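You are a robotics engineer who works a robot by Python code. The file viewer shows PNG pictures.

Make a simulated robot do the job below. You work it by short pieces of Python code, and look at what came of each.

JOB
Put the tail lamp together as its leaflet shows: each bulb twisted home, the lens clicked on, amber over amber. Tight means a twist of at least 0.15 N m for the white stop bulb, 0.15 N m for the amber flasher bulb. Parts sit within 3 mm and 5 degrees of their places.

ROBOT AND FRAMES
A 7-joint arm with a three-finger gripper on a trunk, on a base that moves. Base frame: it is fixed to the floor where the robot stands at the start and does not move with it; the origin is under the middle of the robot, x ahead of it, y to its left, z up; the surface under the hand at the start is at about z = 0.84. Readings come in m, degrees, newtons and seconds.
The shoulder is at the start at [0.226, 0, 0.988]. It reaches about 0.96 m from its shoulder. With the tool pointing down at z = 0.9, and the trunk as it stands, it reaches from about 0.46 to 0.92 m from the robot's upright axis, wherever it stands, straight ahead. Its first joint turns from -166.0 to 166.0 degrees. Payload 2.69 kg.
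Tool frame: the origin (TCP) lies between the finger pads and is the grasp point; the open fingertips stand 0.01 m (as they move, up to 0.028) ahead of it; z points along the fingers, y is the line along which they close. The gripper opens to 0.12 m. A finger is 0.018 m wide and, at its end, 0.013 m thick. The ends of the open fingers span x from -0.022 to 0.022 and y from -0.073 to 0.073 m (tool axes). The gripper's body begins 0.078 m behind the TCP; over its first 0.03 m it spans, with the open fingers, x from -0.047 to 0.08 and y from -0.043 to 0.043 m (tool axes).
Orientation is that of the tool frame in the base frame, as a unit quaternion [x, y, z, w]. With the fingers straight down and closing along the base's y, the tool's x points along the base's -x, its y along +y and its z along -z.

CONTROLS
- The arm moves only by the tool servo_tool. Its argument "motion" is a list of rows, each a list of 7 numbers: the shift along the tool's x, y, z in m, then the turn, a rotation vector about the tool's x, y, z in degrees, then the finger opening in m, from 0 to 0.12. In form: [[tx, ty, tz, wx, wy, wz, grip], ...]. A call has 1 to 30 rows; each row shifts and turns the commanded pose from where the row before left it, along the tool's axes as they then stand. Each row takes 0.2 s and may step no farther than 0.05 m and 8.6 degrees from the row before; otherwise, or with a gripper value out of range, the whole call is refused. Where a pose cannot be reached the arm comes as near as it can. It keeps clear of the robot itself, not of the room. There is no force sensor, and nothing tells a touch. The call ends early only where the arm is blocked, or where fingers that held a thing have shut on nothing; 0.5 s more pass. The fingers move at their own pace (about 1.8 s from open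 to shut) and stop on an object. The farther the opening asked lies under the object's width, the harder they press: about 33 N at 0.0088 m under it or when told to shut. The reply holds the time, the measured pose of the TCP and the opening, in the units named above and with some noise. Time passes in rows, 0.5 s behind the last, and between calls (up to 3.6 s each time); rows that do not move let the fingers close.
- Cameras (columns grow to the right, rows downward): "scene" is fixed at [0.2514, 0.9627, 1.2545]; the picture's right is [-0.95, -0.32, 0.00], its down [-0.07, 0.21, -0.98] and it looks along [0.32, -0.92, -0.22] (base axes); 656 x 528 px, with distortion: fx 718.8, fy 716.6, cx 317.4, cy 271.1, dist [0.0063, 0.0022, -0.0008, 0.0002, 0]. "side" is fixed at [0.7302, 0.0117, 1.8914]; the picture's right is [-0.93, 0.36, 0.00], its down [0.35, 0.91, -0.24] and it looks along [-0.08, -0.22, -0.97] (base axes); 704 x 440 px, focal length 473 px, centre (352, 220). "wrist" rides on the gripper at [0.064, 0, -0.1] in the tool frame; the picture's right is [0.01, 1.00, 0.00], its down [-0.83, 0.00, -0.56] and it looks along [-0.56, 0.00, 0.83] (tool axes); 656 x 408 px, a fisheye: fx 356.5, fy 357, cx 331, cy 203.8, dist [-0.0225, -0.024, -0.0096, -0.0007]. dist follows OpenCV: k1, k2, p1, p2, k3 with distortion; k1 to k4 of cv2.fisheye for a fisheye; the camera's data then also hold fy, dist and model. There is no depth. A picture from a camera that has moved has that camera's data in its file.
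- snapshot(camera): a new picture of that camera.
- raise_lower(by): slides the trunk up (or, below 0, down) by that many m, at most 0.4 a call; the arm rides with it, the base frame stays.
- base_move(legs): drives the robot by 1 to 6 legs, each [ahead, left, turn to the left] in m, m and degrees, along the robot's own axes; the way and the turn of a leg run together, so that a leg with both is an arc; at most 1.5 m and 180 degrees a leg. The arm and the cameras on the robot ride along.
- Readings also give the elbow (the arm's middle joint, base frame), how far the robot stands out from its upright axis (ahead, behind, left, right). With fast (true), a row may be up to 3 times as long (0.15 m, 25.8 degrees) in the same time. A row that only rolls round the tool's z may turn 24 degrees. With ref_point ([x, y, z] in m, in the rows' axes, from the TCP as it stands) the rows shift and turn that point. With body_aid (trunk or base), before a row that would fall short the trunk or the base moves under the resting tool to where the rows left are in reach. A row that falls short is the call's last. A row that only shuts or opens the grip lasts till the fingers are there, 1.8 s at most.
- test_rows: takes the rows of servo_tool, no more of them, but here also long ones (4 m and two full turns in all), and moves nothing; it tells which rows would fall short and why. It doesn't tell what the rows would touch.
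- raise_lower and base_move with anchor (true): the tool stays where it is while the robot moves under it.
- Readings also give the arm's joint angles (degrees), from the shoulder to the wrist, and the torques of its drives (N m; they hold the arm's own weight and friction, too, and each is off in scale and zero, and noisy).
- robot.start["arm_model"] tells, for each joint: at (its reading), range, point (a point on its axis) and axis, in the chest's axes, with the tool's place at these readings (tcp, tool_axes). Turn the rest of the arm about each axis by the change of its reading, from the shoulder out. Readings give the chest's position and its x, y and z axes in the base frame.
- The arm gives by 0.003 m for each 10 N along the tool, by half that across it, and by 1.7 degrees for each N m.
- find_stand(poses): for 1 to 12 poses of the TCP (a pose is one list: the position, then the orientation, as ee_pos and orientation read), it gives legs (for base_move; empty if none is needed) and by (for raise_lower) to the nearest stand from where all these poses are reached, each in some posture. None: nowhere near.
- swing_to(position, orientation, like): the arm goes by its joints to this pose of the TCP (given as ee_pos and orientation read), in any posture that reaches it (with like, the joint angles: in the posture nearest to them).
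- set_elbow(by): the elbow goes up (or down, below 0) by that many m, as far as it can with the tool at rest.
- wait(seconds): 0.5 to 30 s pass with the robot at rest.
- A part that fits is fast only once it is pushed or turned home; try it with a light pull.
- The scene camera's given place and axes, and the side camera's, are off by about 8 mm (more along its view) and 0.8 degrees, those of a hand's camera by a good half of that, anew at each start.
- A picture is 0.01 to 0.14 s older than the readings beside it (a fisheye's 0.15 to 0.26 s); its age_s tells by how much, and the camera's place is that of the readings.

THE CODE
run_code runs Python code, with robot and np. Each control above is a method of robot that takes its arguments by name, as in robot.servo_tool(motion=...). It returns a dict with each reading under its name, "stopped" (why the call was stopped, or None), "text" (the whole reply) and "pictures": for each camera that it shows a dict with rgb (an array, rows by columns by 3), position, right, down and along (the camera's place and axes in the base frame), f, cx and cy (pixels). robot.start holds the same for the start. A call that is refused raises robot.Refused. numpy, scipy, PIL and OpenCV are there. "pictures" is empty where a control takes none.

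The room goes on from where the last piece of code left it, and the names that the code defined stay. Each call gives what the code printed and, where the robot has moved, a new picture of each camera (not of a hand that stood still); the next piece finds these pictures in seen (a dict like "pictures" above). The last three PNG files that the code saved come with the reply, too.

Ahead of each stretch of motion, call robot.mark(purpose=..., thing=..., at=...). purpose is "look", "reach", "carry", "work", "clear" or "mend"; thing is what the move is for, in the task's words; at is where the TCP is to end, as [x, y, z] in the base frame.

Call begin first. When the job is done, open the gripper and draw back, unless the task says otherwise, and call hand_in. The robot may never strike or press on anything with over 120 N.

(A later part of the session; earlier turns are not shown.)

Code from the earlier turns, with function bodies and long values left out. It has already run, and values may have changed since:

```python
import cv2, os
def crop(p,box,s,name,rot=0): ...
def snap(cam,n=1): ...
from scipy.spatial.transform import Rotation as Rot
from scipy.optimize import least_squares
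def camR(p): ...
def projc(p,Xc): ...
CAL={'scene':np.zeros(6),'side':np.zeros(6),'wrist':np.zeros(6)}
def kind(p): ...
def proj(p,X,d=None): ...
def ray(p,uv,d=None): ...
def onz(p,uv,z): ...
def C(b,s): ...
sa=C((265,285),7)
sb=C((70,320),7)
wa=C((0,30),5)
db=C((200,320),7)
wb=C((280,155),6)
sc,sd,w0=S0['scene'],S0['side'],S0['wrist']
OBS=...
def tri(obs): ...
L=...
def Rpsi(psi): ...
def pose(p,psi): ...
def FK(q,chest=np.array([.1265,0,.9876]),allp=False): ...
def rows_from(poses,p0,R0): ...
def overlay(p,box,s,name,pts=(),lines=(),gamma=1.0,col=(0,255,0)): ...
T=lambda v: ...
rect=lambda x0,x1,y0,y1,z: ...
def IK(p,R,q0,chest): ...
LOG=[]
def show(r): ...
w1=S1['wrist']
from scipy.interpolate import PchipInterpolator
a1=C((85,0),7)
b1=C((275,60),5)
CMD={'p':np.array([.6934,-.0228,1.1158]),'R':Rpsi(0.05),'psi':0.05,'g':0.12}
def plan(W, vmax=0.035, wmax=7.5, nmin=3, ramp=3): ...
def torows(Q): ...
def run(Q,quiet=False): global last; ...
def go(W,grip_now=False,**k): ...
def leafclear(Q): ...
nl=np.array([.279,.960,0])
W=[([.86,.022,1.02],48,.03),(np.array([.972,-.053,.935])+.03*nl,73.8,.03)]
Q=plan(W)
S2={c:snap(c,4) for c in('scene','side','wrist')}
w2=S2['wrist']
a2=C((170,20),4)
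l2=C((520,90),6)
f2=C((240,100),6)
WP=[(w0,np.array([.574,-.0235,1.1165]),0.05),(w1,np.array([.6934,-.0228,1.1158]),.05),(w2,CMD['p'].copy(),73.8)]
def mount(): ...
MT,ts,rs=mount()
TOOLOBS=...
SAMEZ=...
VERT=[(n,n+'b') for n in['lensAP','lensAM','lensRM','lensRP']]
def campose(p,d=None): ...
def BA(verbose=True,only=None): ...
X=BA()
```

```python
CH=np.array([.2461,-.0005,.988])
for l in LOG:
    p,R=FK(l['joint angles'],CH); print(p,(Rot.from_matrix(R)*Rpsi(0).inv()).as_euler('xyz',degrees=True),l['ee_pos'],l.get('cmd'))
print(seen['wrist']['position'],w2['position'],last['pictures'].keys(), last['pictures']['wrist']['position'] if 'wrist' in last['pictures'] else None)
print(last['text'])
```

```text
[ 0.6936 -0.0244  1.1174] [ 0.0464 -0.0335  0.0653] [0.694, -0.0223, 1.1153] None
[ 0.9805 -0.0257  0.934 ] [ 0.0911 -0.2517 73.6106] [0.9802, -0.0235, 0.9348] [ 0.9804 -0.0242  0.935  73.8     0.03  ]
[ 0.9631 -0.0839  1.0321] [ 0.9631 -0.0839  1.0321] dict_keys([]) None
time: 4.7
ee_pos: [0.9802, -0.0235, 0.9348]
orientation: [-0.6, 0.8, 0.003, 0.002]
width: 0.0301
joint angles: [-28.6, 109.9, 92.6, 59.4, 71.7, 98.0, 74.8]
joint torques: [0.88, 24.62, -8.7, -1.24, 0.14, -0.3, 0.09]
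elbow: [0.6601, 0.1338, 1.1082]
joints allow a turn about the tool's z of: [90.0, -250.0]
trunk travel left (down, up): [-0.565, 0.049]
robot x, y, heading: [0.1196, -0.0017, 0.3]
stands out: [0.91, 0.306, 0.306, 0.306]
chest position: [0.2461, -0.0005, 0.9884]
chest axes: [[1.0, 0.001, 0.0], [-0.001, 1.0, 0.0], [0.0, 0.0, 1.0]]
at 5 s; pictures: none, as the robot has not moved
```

```python
MR=Rot.from_matrix(camR(MT)); MT['position']=np.array([.064,0,-.0997]); MT.pop('dn',None)
def fuse(p,rd,cmd=None):
    if 'raw' not in p: p['raw']={k:p[k] for k in('position','right','down','along')}
    raw=p['raw']; fp,fR=FK(rd['joint angles'],CH)
    Rc=Rot.from_matrix(camR(raw))*MR.inv()
    R=Rot.from_quat([Rc.as_quat(),Rot.from_quat(rd['orientation']).as_quat(),Rot.from_matrix(fR).as_quat()]).mean()
    pc=raw['position']-R.apply(MT['position'])
    ps=[pc,np.array(rd['ee_pos'])]+([cmd,cmd] if cmd is not None else [])
    t=np.mean(ps,0); M=(R*MR).as_matrix()
    p.update(position=t+R.apply(MT['position']),right=M[:,0],down=M[:,1],along=M[:,2],tp=t,tR=R,rd=rd); p.pop('dn',None)
    print('fused',t,(R*Rpsi(0).inv()).as_euler('xyz',degrees=True).round(2),'cam',((pc-t)*1000).round(1),'ee',((rd['ee_pos']-t)*1000).round(1),'fk',((fp-t)*1000).round(1))
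    return p
fuse(w0,robot.start,np.array([.574,-.0237,1.1163])); fuse(w1,LOG[0],np.array([.6934,-.0233,1.1163])); fuse(w2,LOG[1],CMD['p'])
X=BA(only=['sock','ref','fin','lensAMb','bulb'])
for o in ([(w1,a1(192,256)),(w0,wa(636,505))],[(w1,a1(798,303)),(w0,wa(1065,583))],[(w1,a1(135,278)),(w0,wa(598,535)),(sc,sa(472,274))]):
    x=tri(o); print(x,[np.linalg.norm(proj(a[0],x)[0]-a[1]).round(1) for a in o])
overlay(w0,(100,70,275,170),7,'a.png',gamma=.6)
overlay(sc,(275,315,375,382),12,'b.png',gamma=.55)
```

```text
fused [ 0.574  -0.0236  1.1163] [ 0.01 -0.02  0.04] cam [ 0.  -0.2 -0.5] ee [-0.1  0.3  0.5] fk [119.7  -0.7   1.1]
fused [ 0.6933 -0.0229  1.1159] [ 0.05 -0.03  0.1 ] cam [-0.9  0.2 -0.2] ee [ 0.7  0.6 -0.6] fk [ 0.3 -1.5  1.5]
fused [ 0.9805 -0.0235  0.9344] [ 0.12 -0.26 73.69] cam [ 0.5  1.5 -1.7] ee [-0.3 -0.   0.4] fk [ 0.  -2.2 -0.4]
cost 37.90136935086239 164 zt 0.02793160531070378
scene [ 3.7 -3.  10.5] [0.62 0.04 0.05] sd [3.3 3.4 3.3] [0.16 0.17 0.15]
side [ 1.3  2.5 -4.6] [-0.23  0.21 -0.5 ] sd [4.6 4.6 3.5] [0.25 0.24 0.19]
wrist [ 0.8 -0.1 -7. ] [0.23 0.45 0.03] sd [0.5 0.7 2.1] [0.14 0.15 0.18]
 dn [0.1 0.1 0.3] [-0.01  0.11  0.05]
 dn [ 0.2  0.1 -0.5] [-0.04  0.03  0.02]
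 dn [-0.  -0.4  0.1] [ 0.1  -0.07 -0.06]
tool res [[0.4, -0.2], [0.6, 2.0], [-0.1, -1.1], [-0.9, 0.1], [-0.3, -0.8], [-0.7, 1.2]]
sockW [ 0.6391 -0.1703  0.8772] [1.2 1.1 2.1] [0.1, 0.0, 0.1, 0.1]
sockA [ 0.624  -0.2323  0.8771] [1.3 1.4 2.1] [0.2, 0.2, 0.3, 0.2]
bulbA [ 0.5275 -0.3774  0.8739] [1.8 2.2 2.5] [0.3, 0.4, 0.4]
bulbW [ 0.5109 -0.4448  0.8739] [2.  2.5 2.5] [0.1, 0.0, 0.0]
refNP [ 0.913  -0.011   0.8398] [0.8 1.  1.9] [0.3, 0.7, 0.1, 0.3, 0.3]
refNM [ 0.9011 -0.0528  0.8398] [0.9 1.  2. ] [1.2, 0.1, 0.7, 0.6]
refFP [ 1.0274 -0.0442  0.8397] [1.  1.2 2. ] [0.4, 0.2, 0.3, 0.2]
refHoleN [ 0.9337 -0.04    0.8408] [0.8 1.  2. ] [0.0, 0.1, 0.1, 0.2, 0.0]
finP [ 0.9698 -0.0295  0.8812] [0.8 1.  2. ] [0.4, 0.5, 0.3, 0.4, 0.3]
finM [ 0.9587 -0.0677  0.8812] [0.8 1.  2. ] [0.1, 0.2, 0.8, 0.7, 0.3]
refFM [ 1.0154 -0.0855  0.8398] [1.  1.2 2. ] [0.1, 0.1, 0.5]
refHoleF [ 0.9947 -0.0577  0.8416] [1.2 1.3 5. ] [0.1, 0.3]
lensAMb [0.8178 0.0048 0.8364] [0.8 0.8 1.9] [0.0, 0.3, 0.7]
[ 0.6394 -0.2645  0.8627] [np.float64(0.0), np.float64(0.0)]
[ 0.6653 -0.1529  0.8652] [np.float64(1.0), np.float64(0.9)]
[ 0.6393 -0.2652  0.8807] [np.float64(0.5), np.float64(0.3), np.float64(0.2)]
at 5 s; pictures: a.png, b.png
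```

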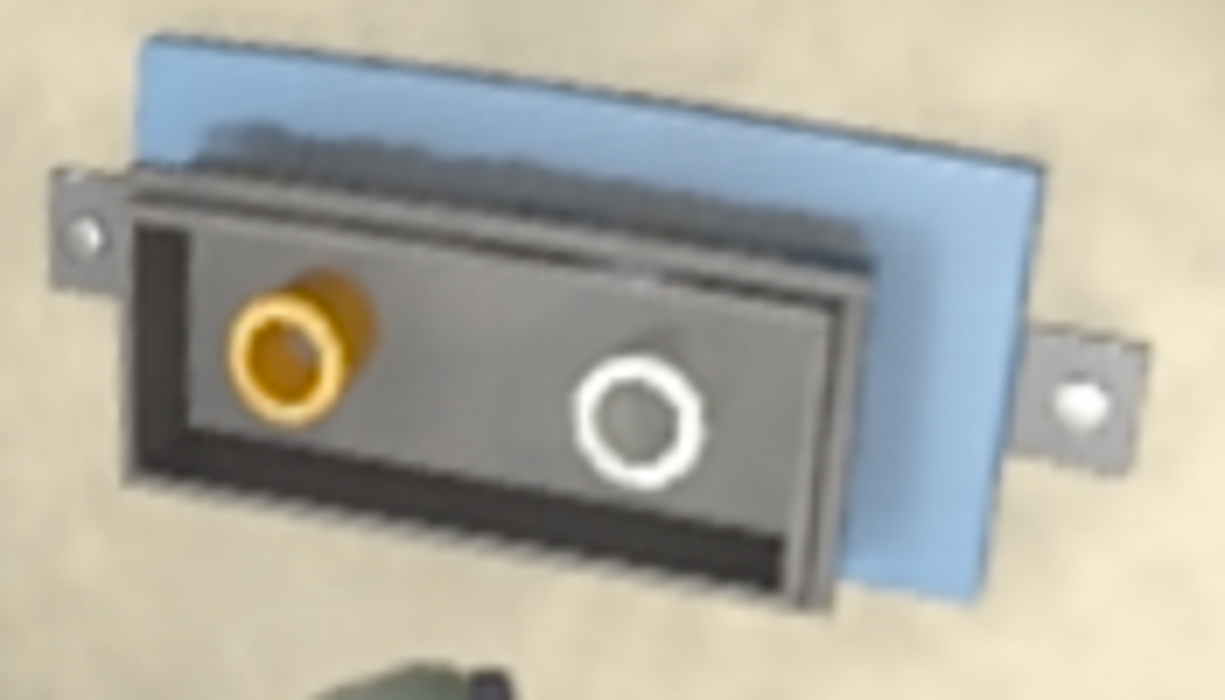

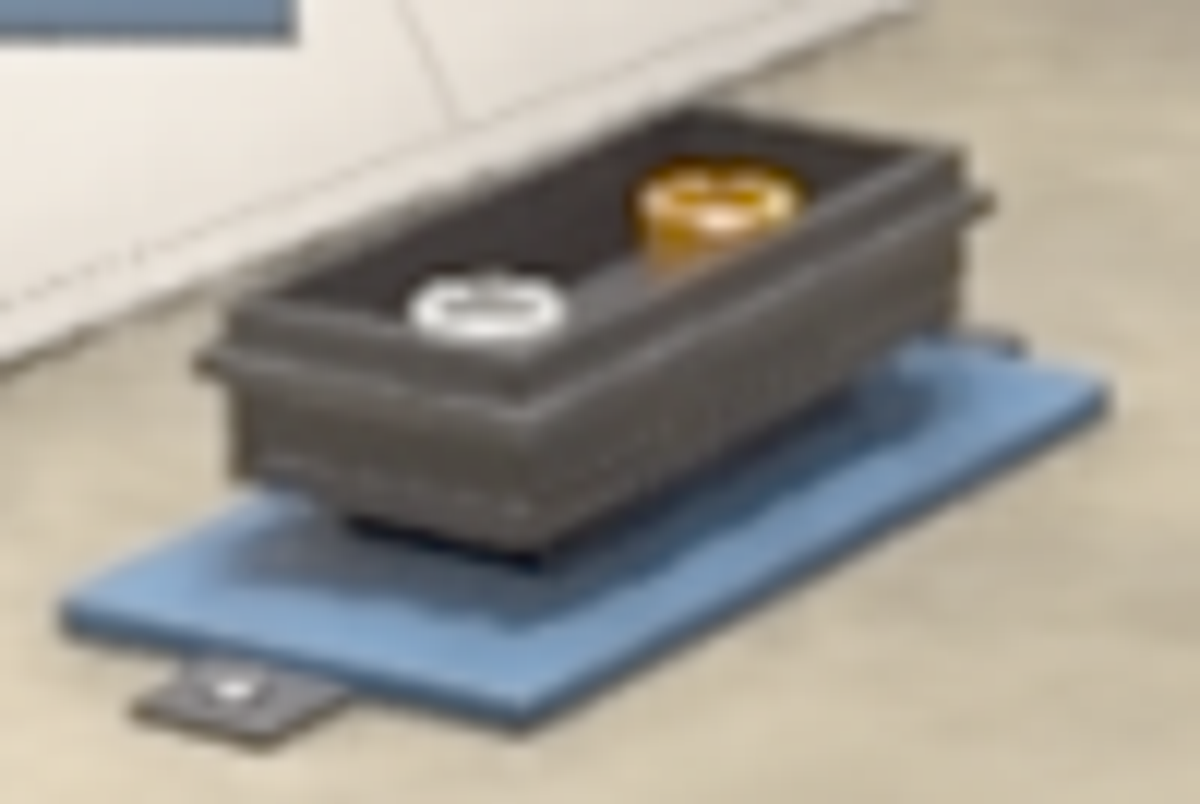

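```python
LF={n:tri(L[n]) for n in L}; print(LF)
def leafclear(Q):
    A,B,Cc=LF['lfBotP'],LF['lfTopP'],LF['lfBotM']
    G=np.array([A+a*(B-A)+b*(Cc-A) for a in np.linspace(0,1,60) for b in np.linspace(0,1,60)])
    boxes=[((-.047,-.043,-.14),(.03,.043,-.075)),((.0,-.016,-.13),(.082,.016,-.085)),((-.022,-.06,-.08),(.022,.06,.028)),((-.06,-.06,-.28),(.06,.06,-.15))]
    out=[]
    for q in Q:
        Gt=Rpsi(q[3]).inv().apply(G-q[:3]); out.append(min(np.linalg.norm(np.maximum(0,np.maximum(np.array(lo)-Gt,Gt-np.array(hi))),axis=1).min() for lo,hi in boxes))
    return np.array(out)
def shots(n=4,free=True):
    S={c:snap(c,n) for c in('scene','side','wrist')}; fuse(S['wrist'],LOG[-1],CMD['p'].copy() if free else None); return S
gR=np.array([.9642,-.0487,.8895])
Q=plan([(gR+[0.001,0.003,.016],73.9,.03),(gR,73.95,.03)],vmax=.016,ramp=2); print(len(Q),leafclear(Q).round(3))
assert leafclear(Q).min()>.02
robot.mark(purpose='reach',thing='reflector',at=gR.tolist())
r=run(Q)
S3=shots(); w3=S3['wrist']
overlay(w3,(170,60,490,280),4,'a.png',[X[n] for n in X if n[:3] in('ref','fin')])
overlay(S3['scene'],(50,240,170,385),7,'b.png',gamma=.7)
```

```text
{'lfTopP': array([ 0.9309, -0.1335,  1.1016]), 'lfBotP': array([ 0.788 , -0.0907,  0.8383]), 'lfBotM': array([ 0.6645, -0.4938,  0.8374]), 'footP': array([ 0.9698, -0.1469,  0.8384])}
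6 [0.038 0.032 0.028 0.029 0.031 0.03 ]
t 6.1 pos [0.9641, -0.0475, 0.8887] rpy [-0.02 -0.41 73.74] w 0.0301 stop None
  q [-30.6, 107.5, 93.5, 68.6, 72.8, 93.3, 68.4] tau [0.55, 23.67, -9.64, -1.48, -0.07, -0.27, -0.05] base [0.1196, -0.0017, 0.3] chest [0.2461, -0.0004, 0.9884]
  cmd [ 0.9642 -0.0487  0.8895 73.95    0.03  ] err mm [-0.1  1.2 -0.8]
fused [ 0.9638 -0.0479  0.8891] [-0.06 -0.34 73.68] cam [-1.1  1.2 -0.3] ee [ 0.3  0.4 -0.4] fk [ 0.5 -0.4  0.4]
at 6 s; pictures: scene, wrist, side, a.png, b.png
```

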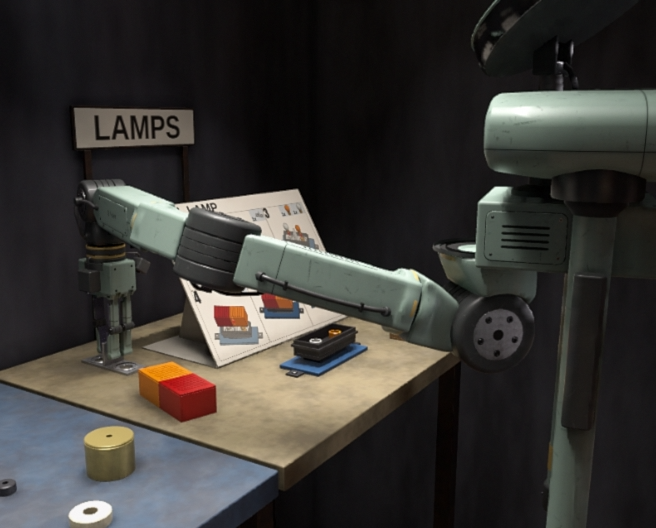

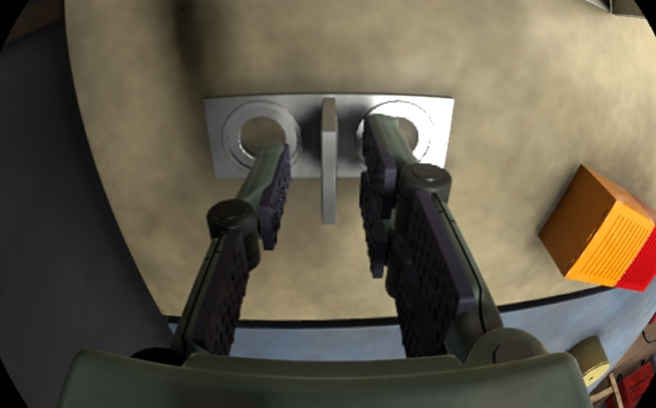

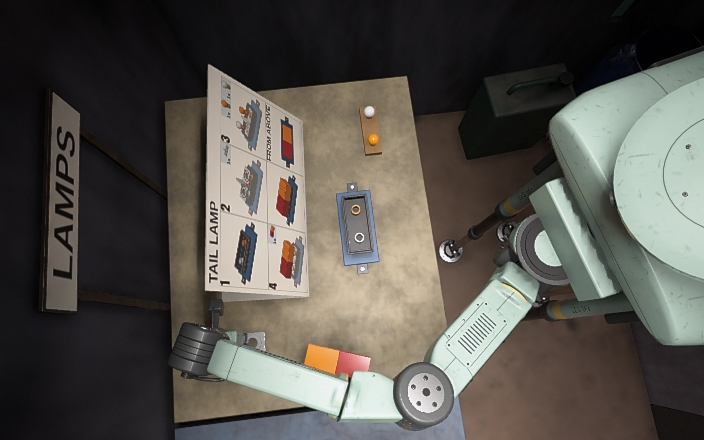

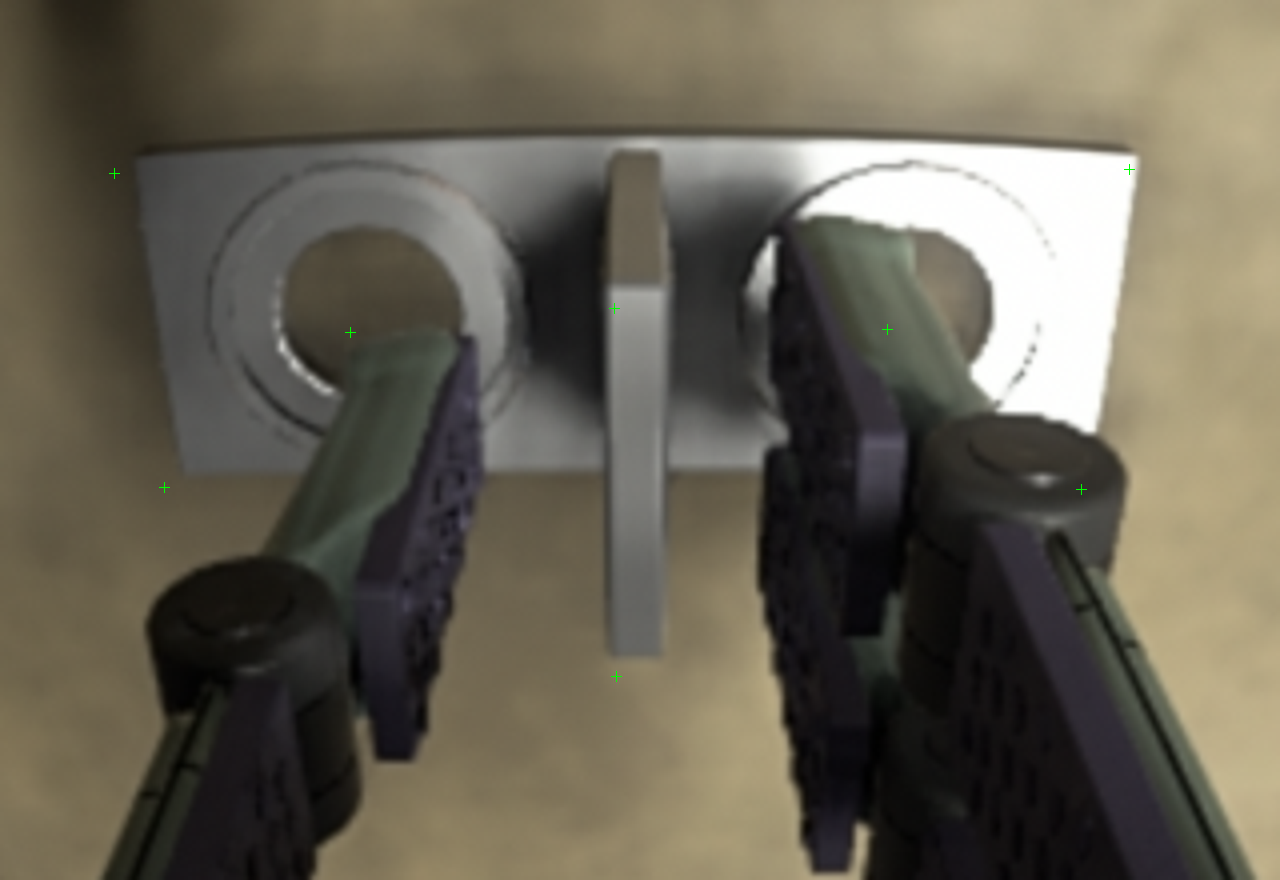

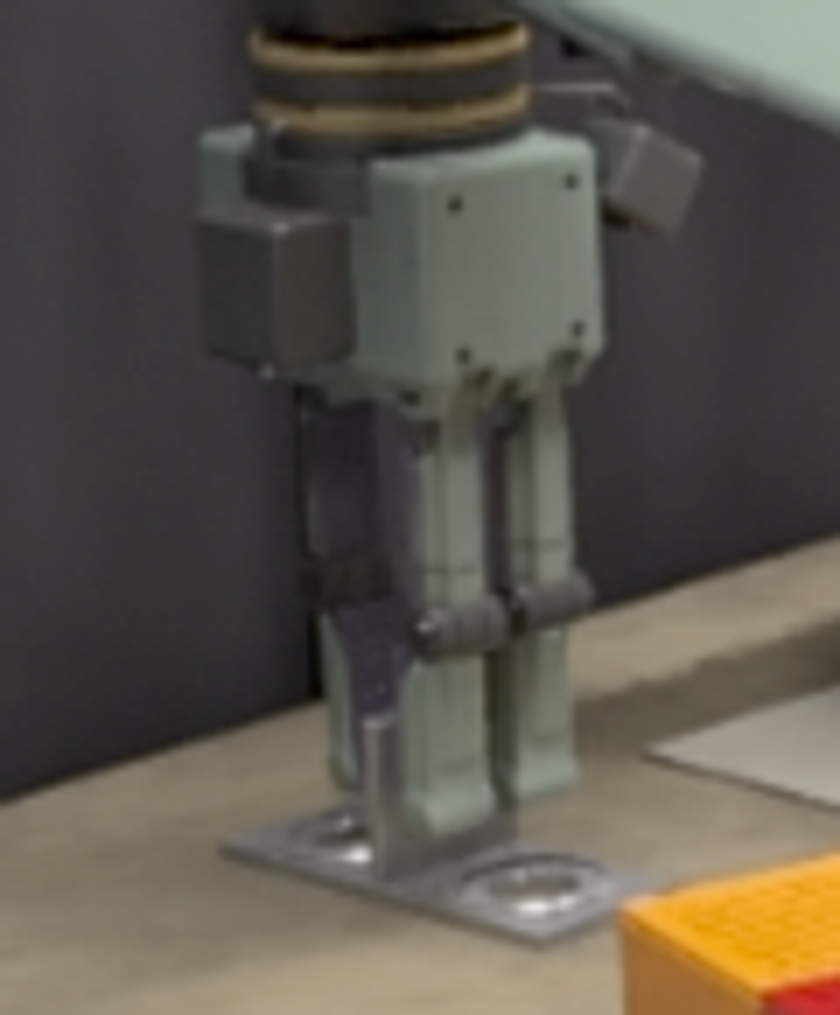

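```python
a3=C((170,60),4)
for n,uv in {'refFM':a3(135,158),'refNM':a3(1139,155),'refFP':a3(184,474),'finM':a3(636,287),'finP':a3(637,657)}.items(): OBS[n].append((w3,uv))
def grip(g):
    Q=np.array([np.r_[CMD['p'],CMD['psi'],g]]); return run(Q)
r=grip(0.0)
S4=shots(); w4=S4['wrist']
overlay(w4,(170,60,490,280),4,'a.png')
overlay(w3,(520,150,656,305),6,'b.png')
```

```text
t 7.3 pos [0.9643, -0.048, 0.8887] rpy [ 0.04 -0.32 74.15] w 0.006 stop None
  q [-30.5, 107.5, 93.5, 68.5, 72.7, 93.3, 67.9] tau [1.12, 23.37, -9.27, -1.5, 0.07, -0.21, -0.05] base [0.1196, -0.0017, 0.3] chest [0.2461, -0.0004, 0.9884]
  cmd [ 0.9642 -0.0487  0.8895 73.95    0.    ] err mm [ 0.1  0.7 -0.8]
fused [ 0.964  -0.0483  0.8887] [-0.02 -0.27 74.18] cam [-0.6  0.6 -1.5] ee [ 0.3  0.3 -0. ] fk [ 0.3 -1.   0.9]
at 7 s; pictures: scene, wrist, side, a.png, b.png
```

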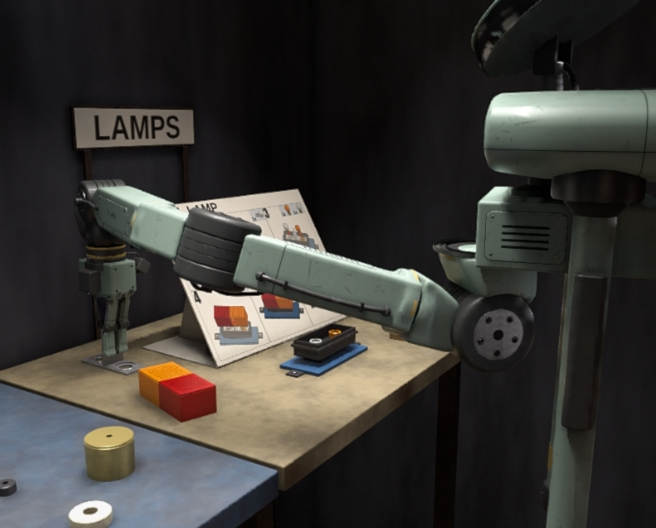

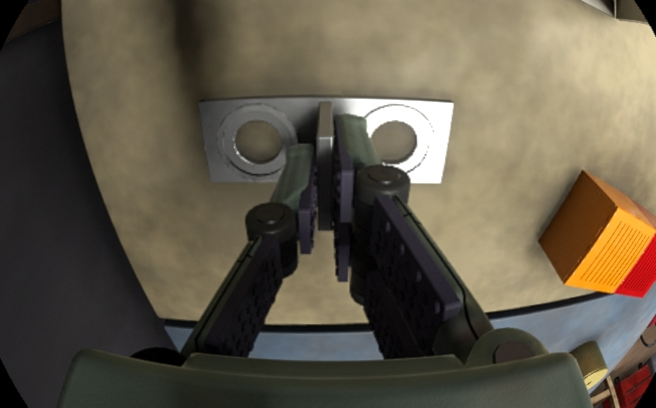

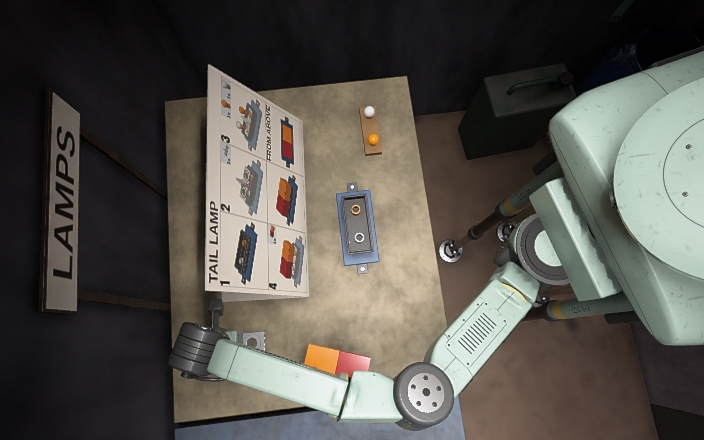

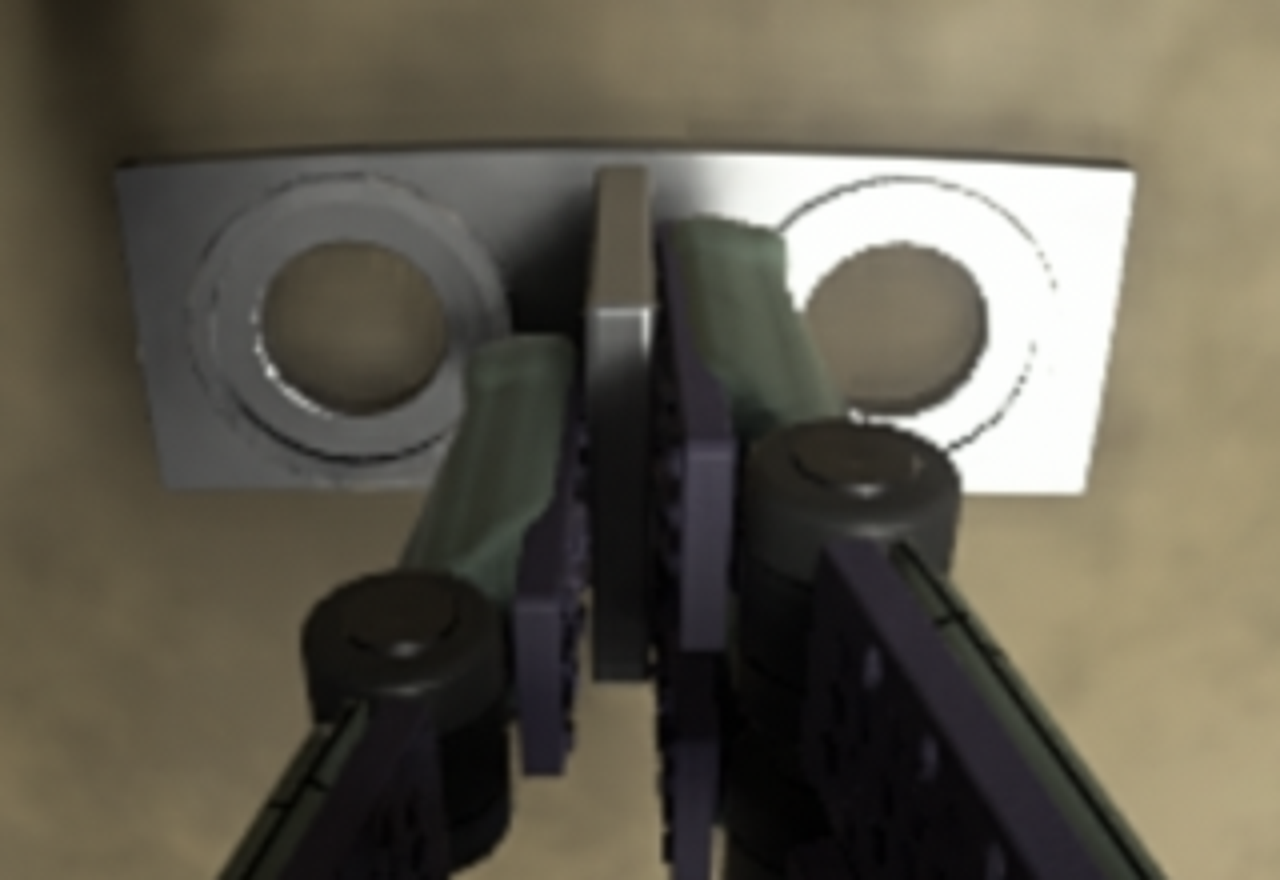

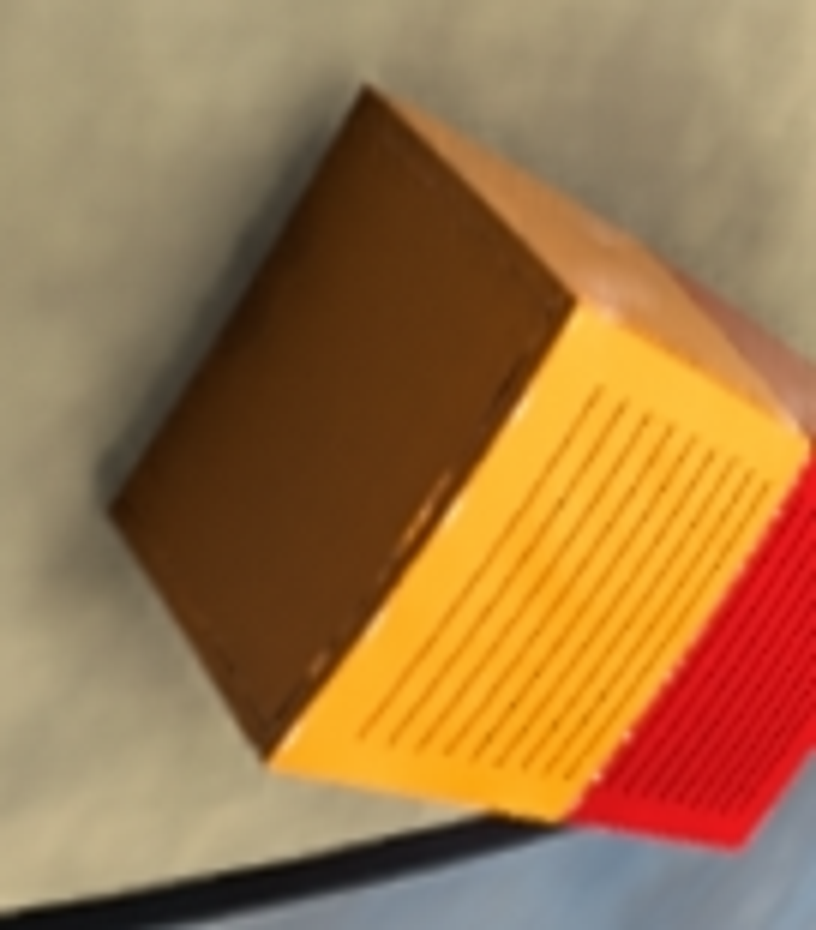

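```python
overlay(w4,(520,150,656,305),6,'c.png')
def settle(Q,n=2): return np.vstack([Q]+[Q[-1:]]*n)
hc=np.array([.6318,-.2015])
W=[([.966,-.030,.925],74,0),([.90,.012,.962],85,0),([.77,-.03,.972],120,0),([.66,-.165,.968],158,0),(np.r_[hc,.950],166.3,0)]
Q=settle(plan(W)); print(len(Q),leafclear(Q).round(3)); print(robot.test_rows(motion=torows(Q))['text'])
assert leafclear(Q).min()>.025
robot.mark(purpose='carry',thing='reflector',at=[hc[0],hc[1],0.914])
r=run(Q)
S5=shots(); w5=S5['wrist']
overlay(w5,(170,40,490,260),4,'a.png',[X['sockW'],X['sockA']],gamma=.7)
overlay(S5['scene'],(265,275,385,385),9,'b.png',gamma=.6)
```

```text
20 [0.033 0.029 0.036 0.046 0.054 0.053 0.055 0.06  0.068 0.077 0.078 0.079 0.084 0.096 0.11  0.122 0.122 0.121 0.121 0.121]
every row is in reach
t 11.4 pos [0.6317, -0.2023, 0.9501] rpy [ -0.13   0.1  166.22] w 0.006 stop None
  q [-33.6, 112.6, 67.7, 123.6, 59.1, 94.8, -81.8] tau [0.41, 12.48, -8.93, -3.7, 0.06, -0.33, 0.02] base [0.1196, -0.0017, 0.3] chest [0.2461, -0.0004, 0.9883]
  cmd [  0.6318  -0.2015   0.95   166.3      0.    ] err mm [-0.1 -0.8  0.1]
fused [ 0.6314 -0.2018  0.9493] [ -0.19   0.1  166.12] cam [-1.   0.  -2.1] ee [ 0.3 -0.5  0.8] fk [-0.  -2.3  0.6]
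at 11 s; pictures: scene, wrist, side, c.png, a.png, b.png
```

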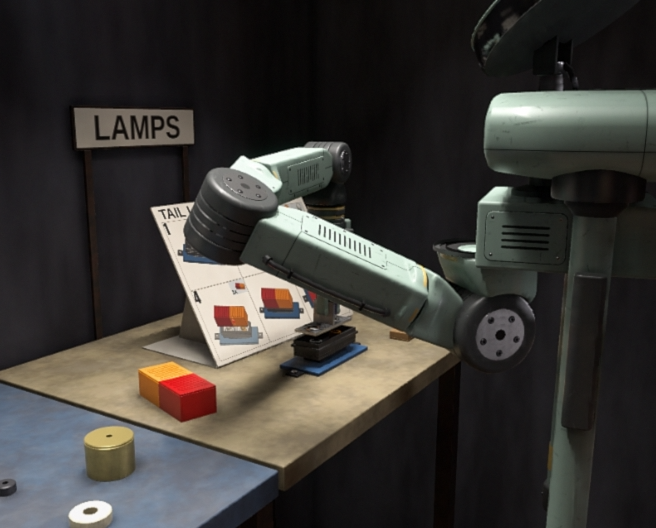

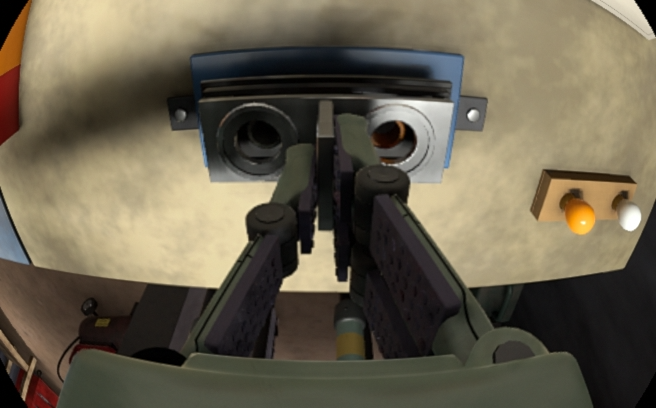

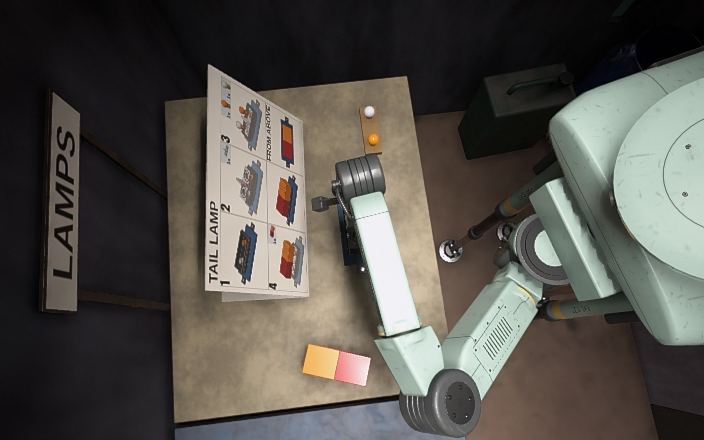

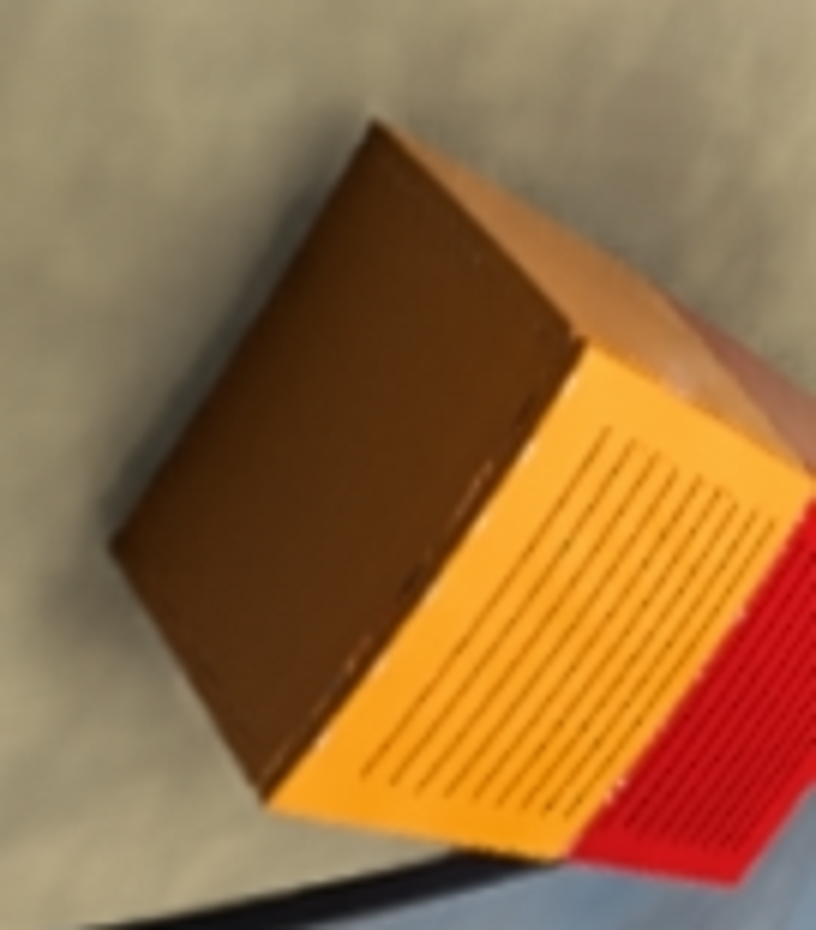

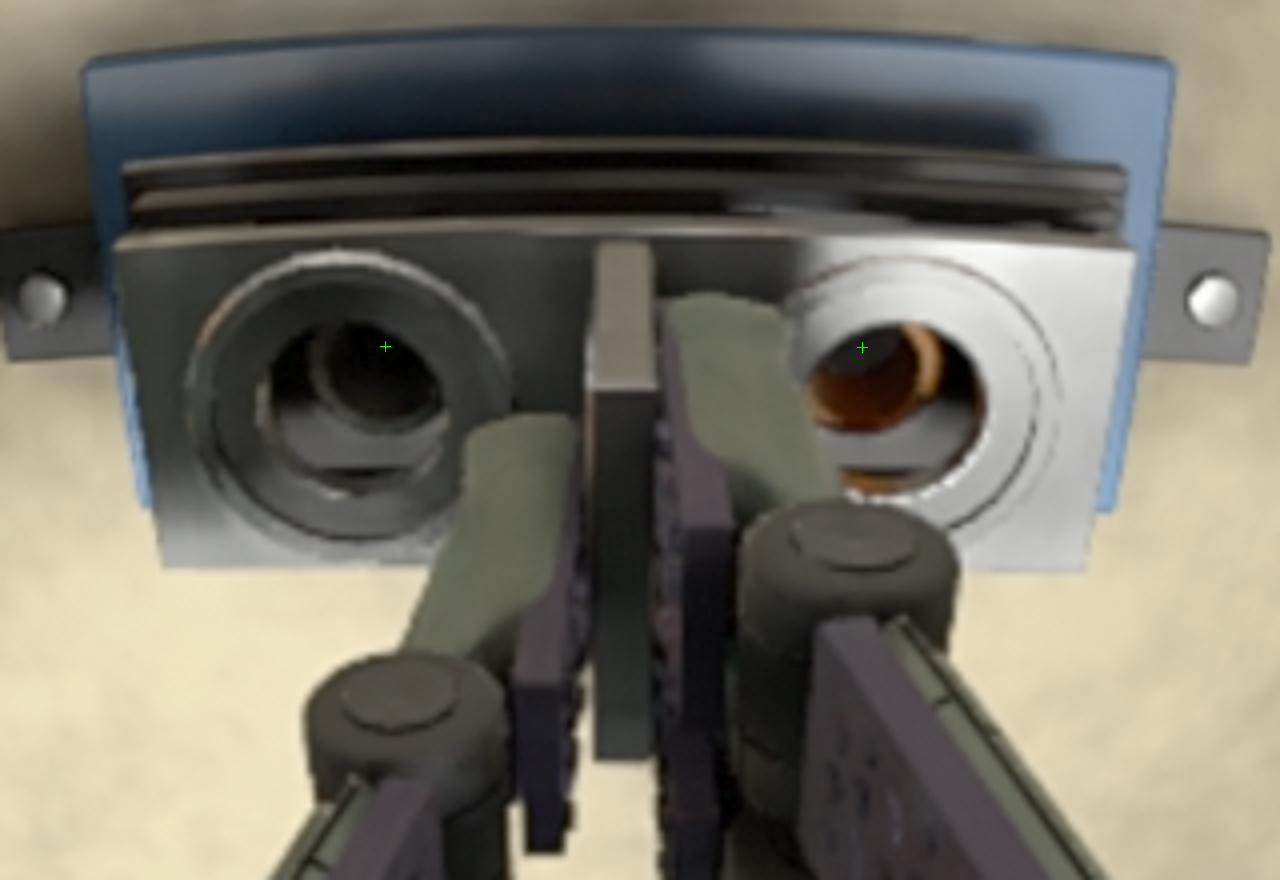

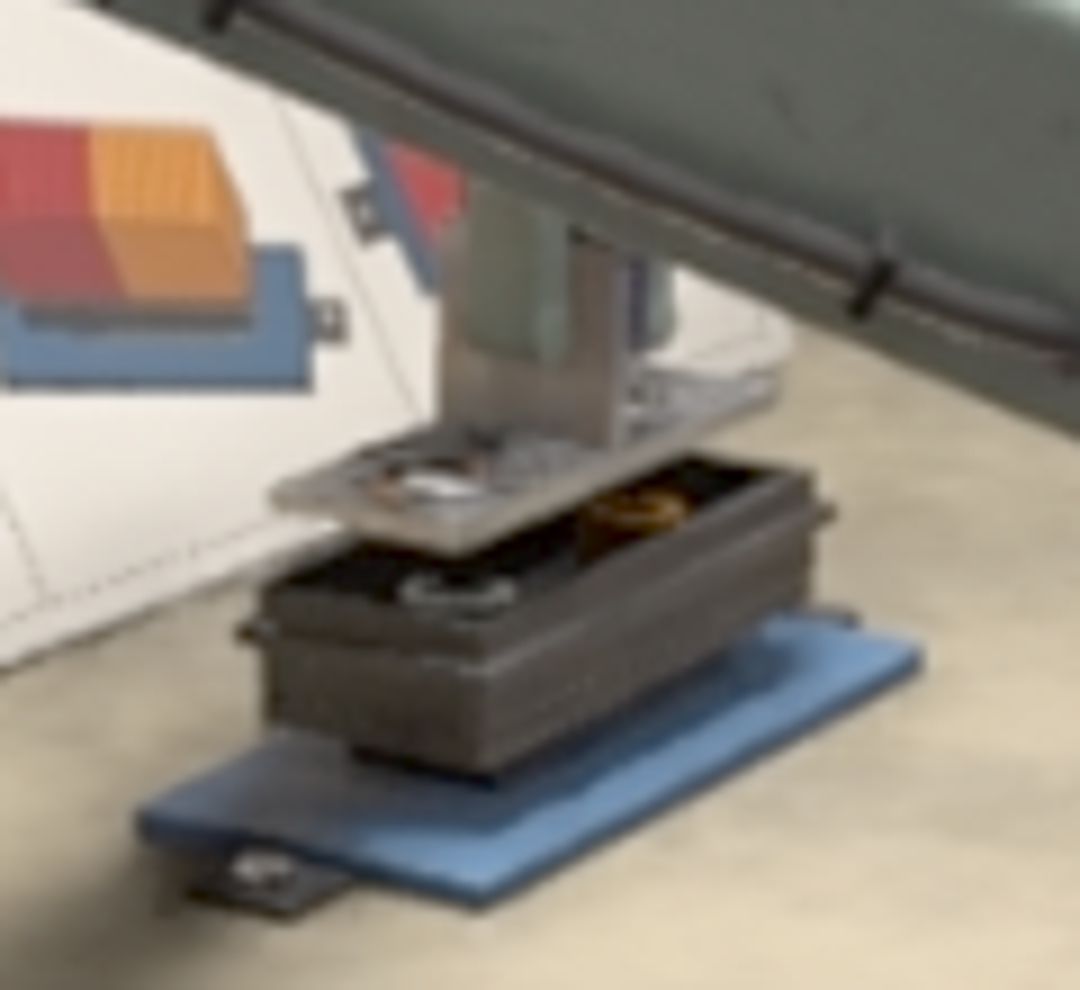

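```python
overlay(w5,(520,160,656,245),9,'a.png',gamma=.8)
overlay(w5,(160,45,320,190),8,'b.png',gamma=.5)
overlay(w5,(340,45,500,190),8,'c.png',gamma=.7)
```

```text
at 11 s; pictures: a.png, b.png, c.png
```

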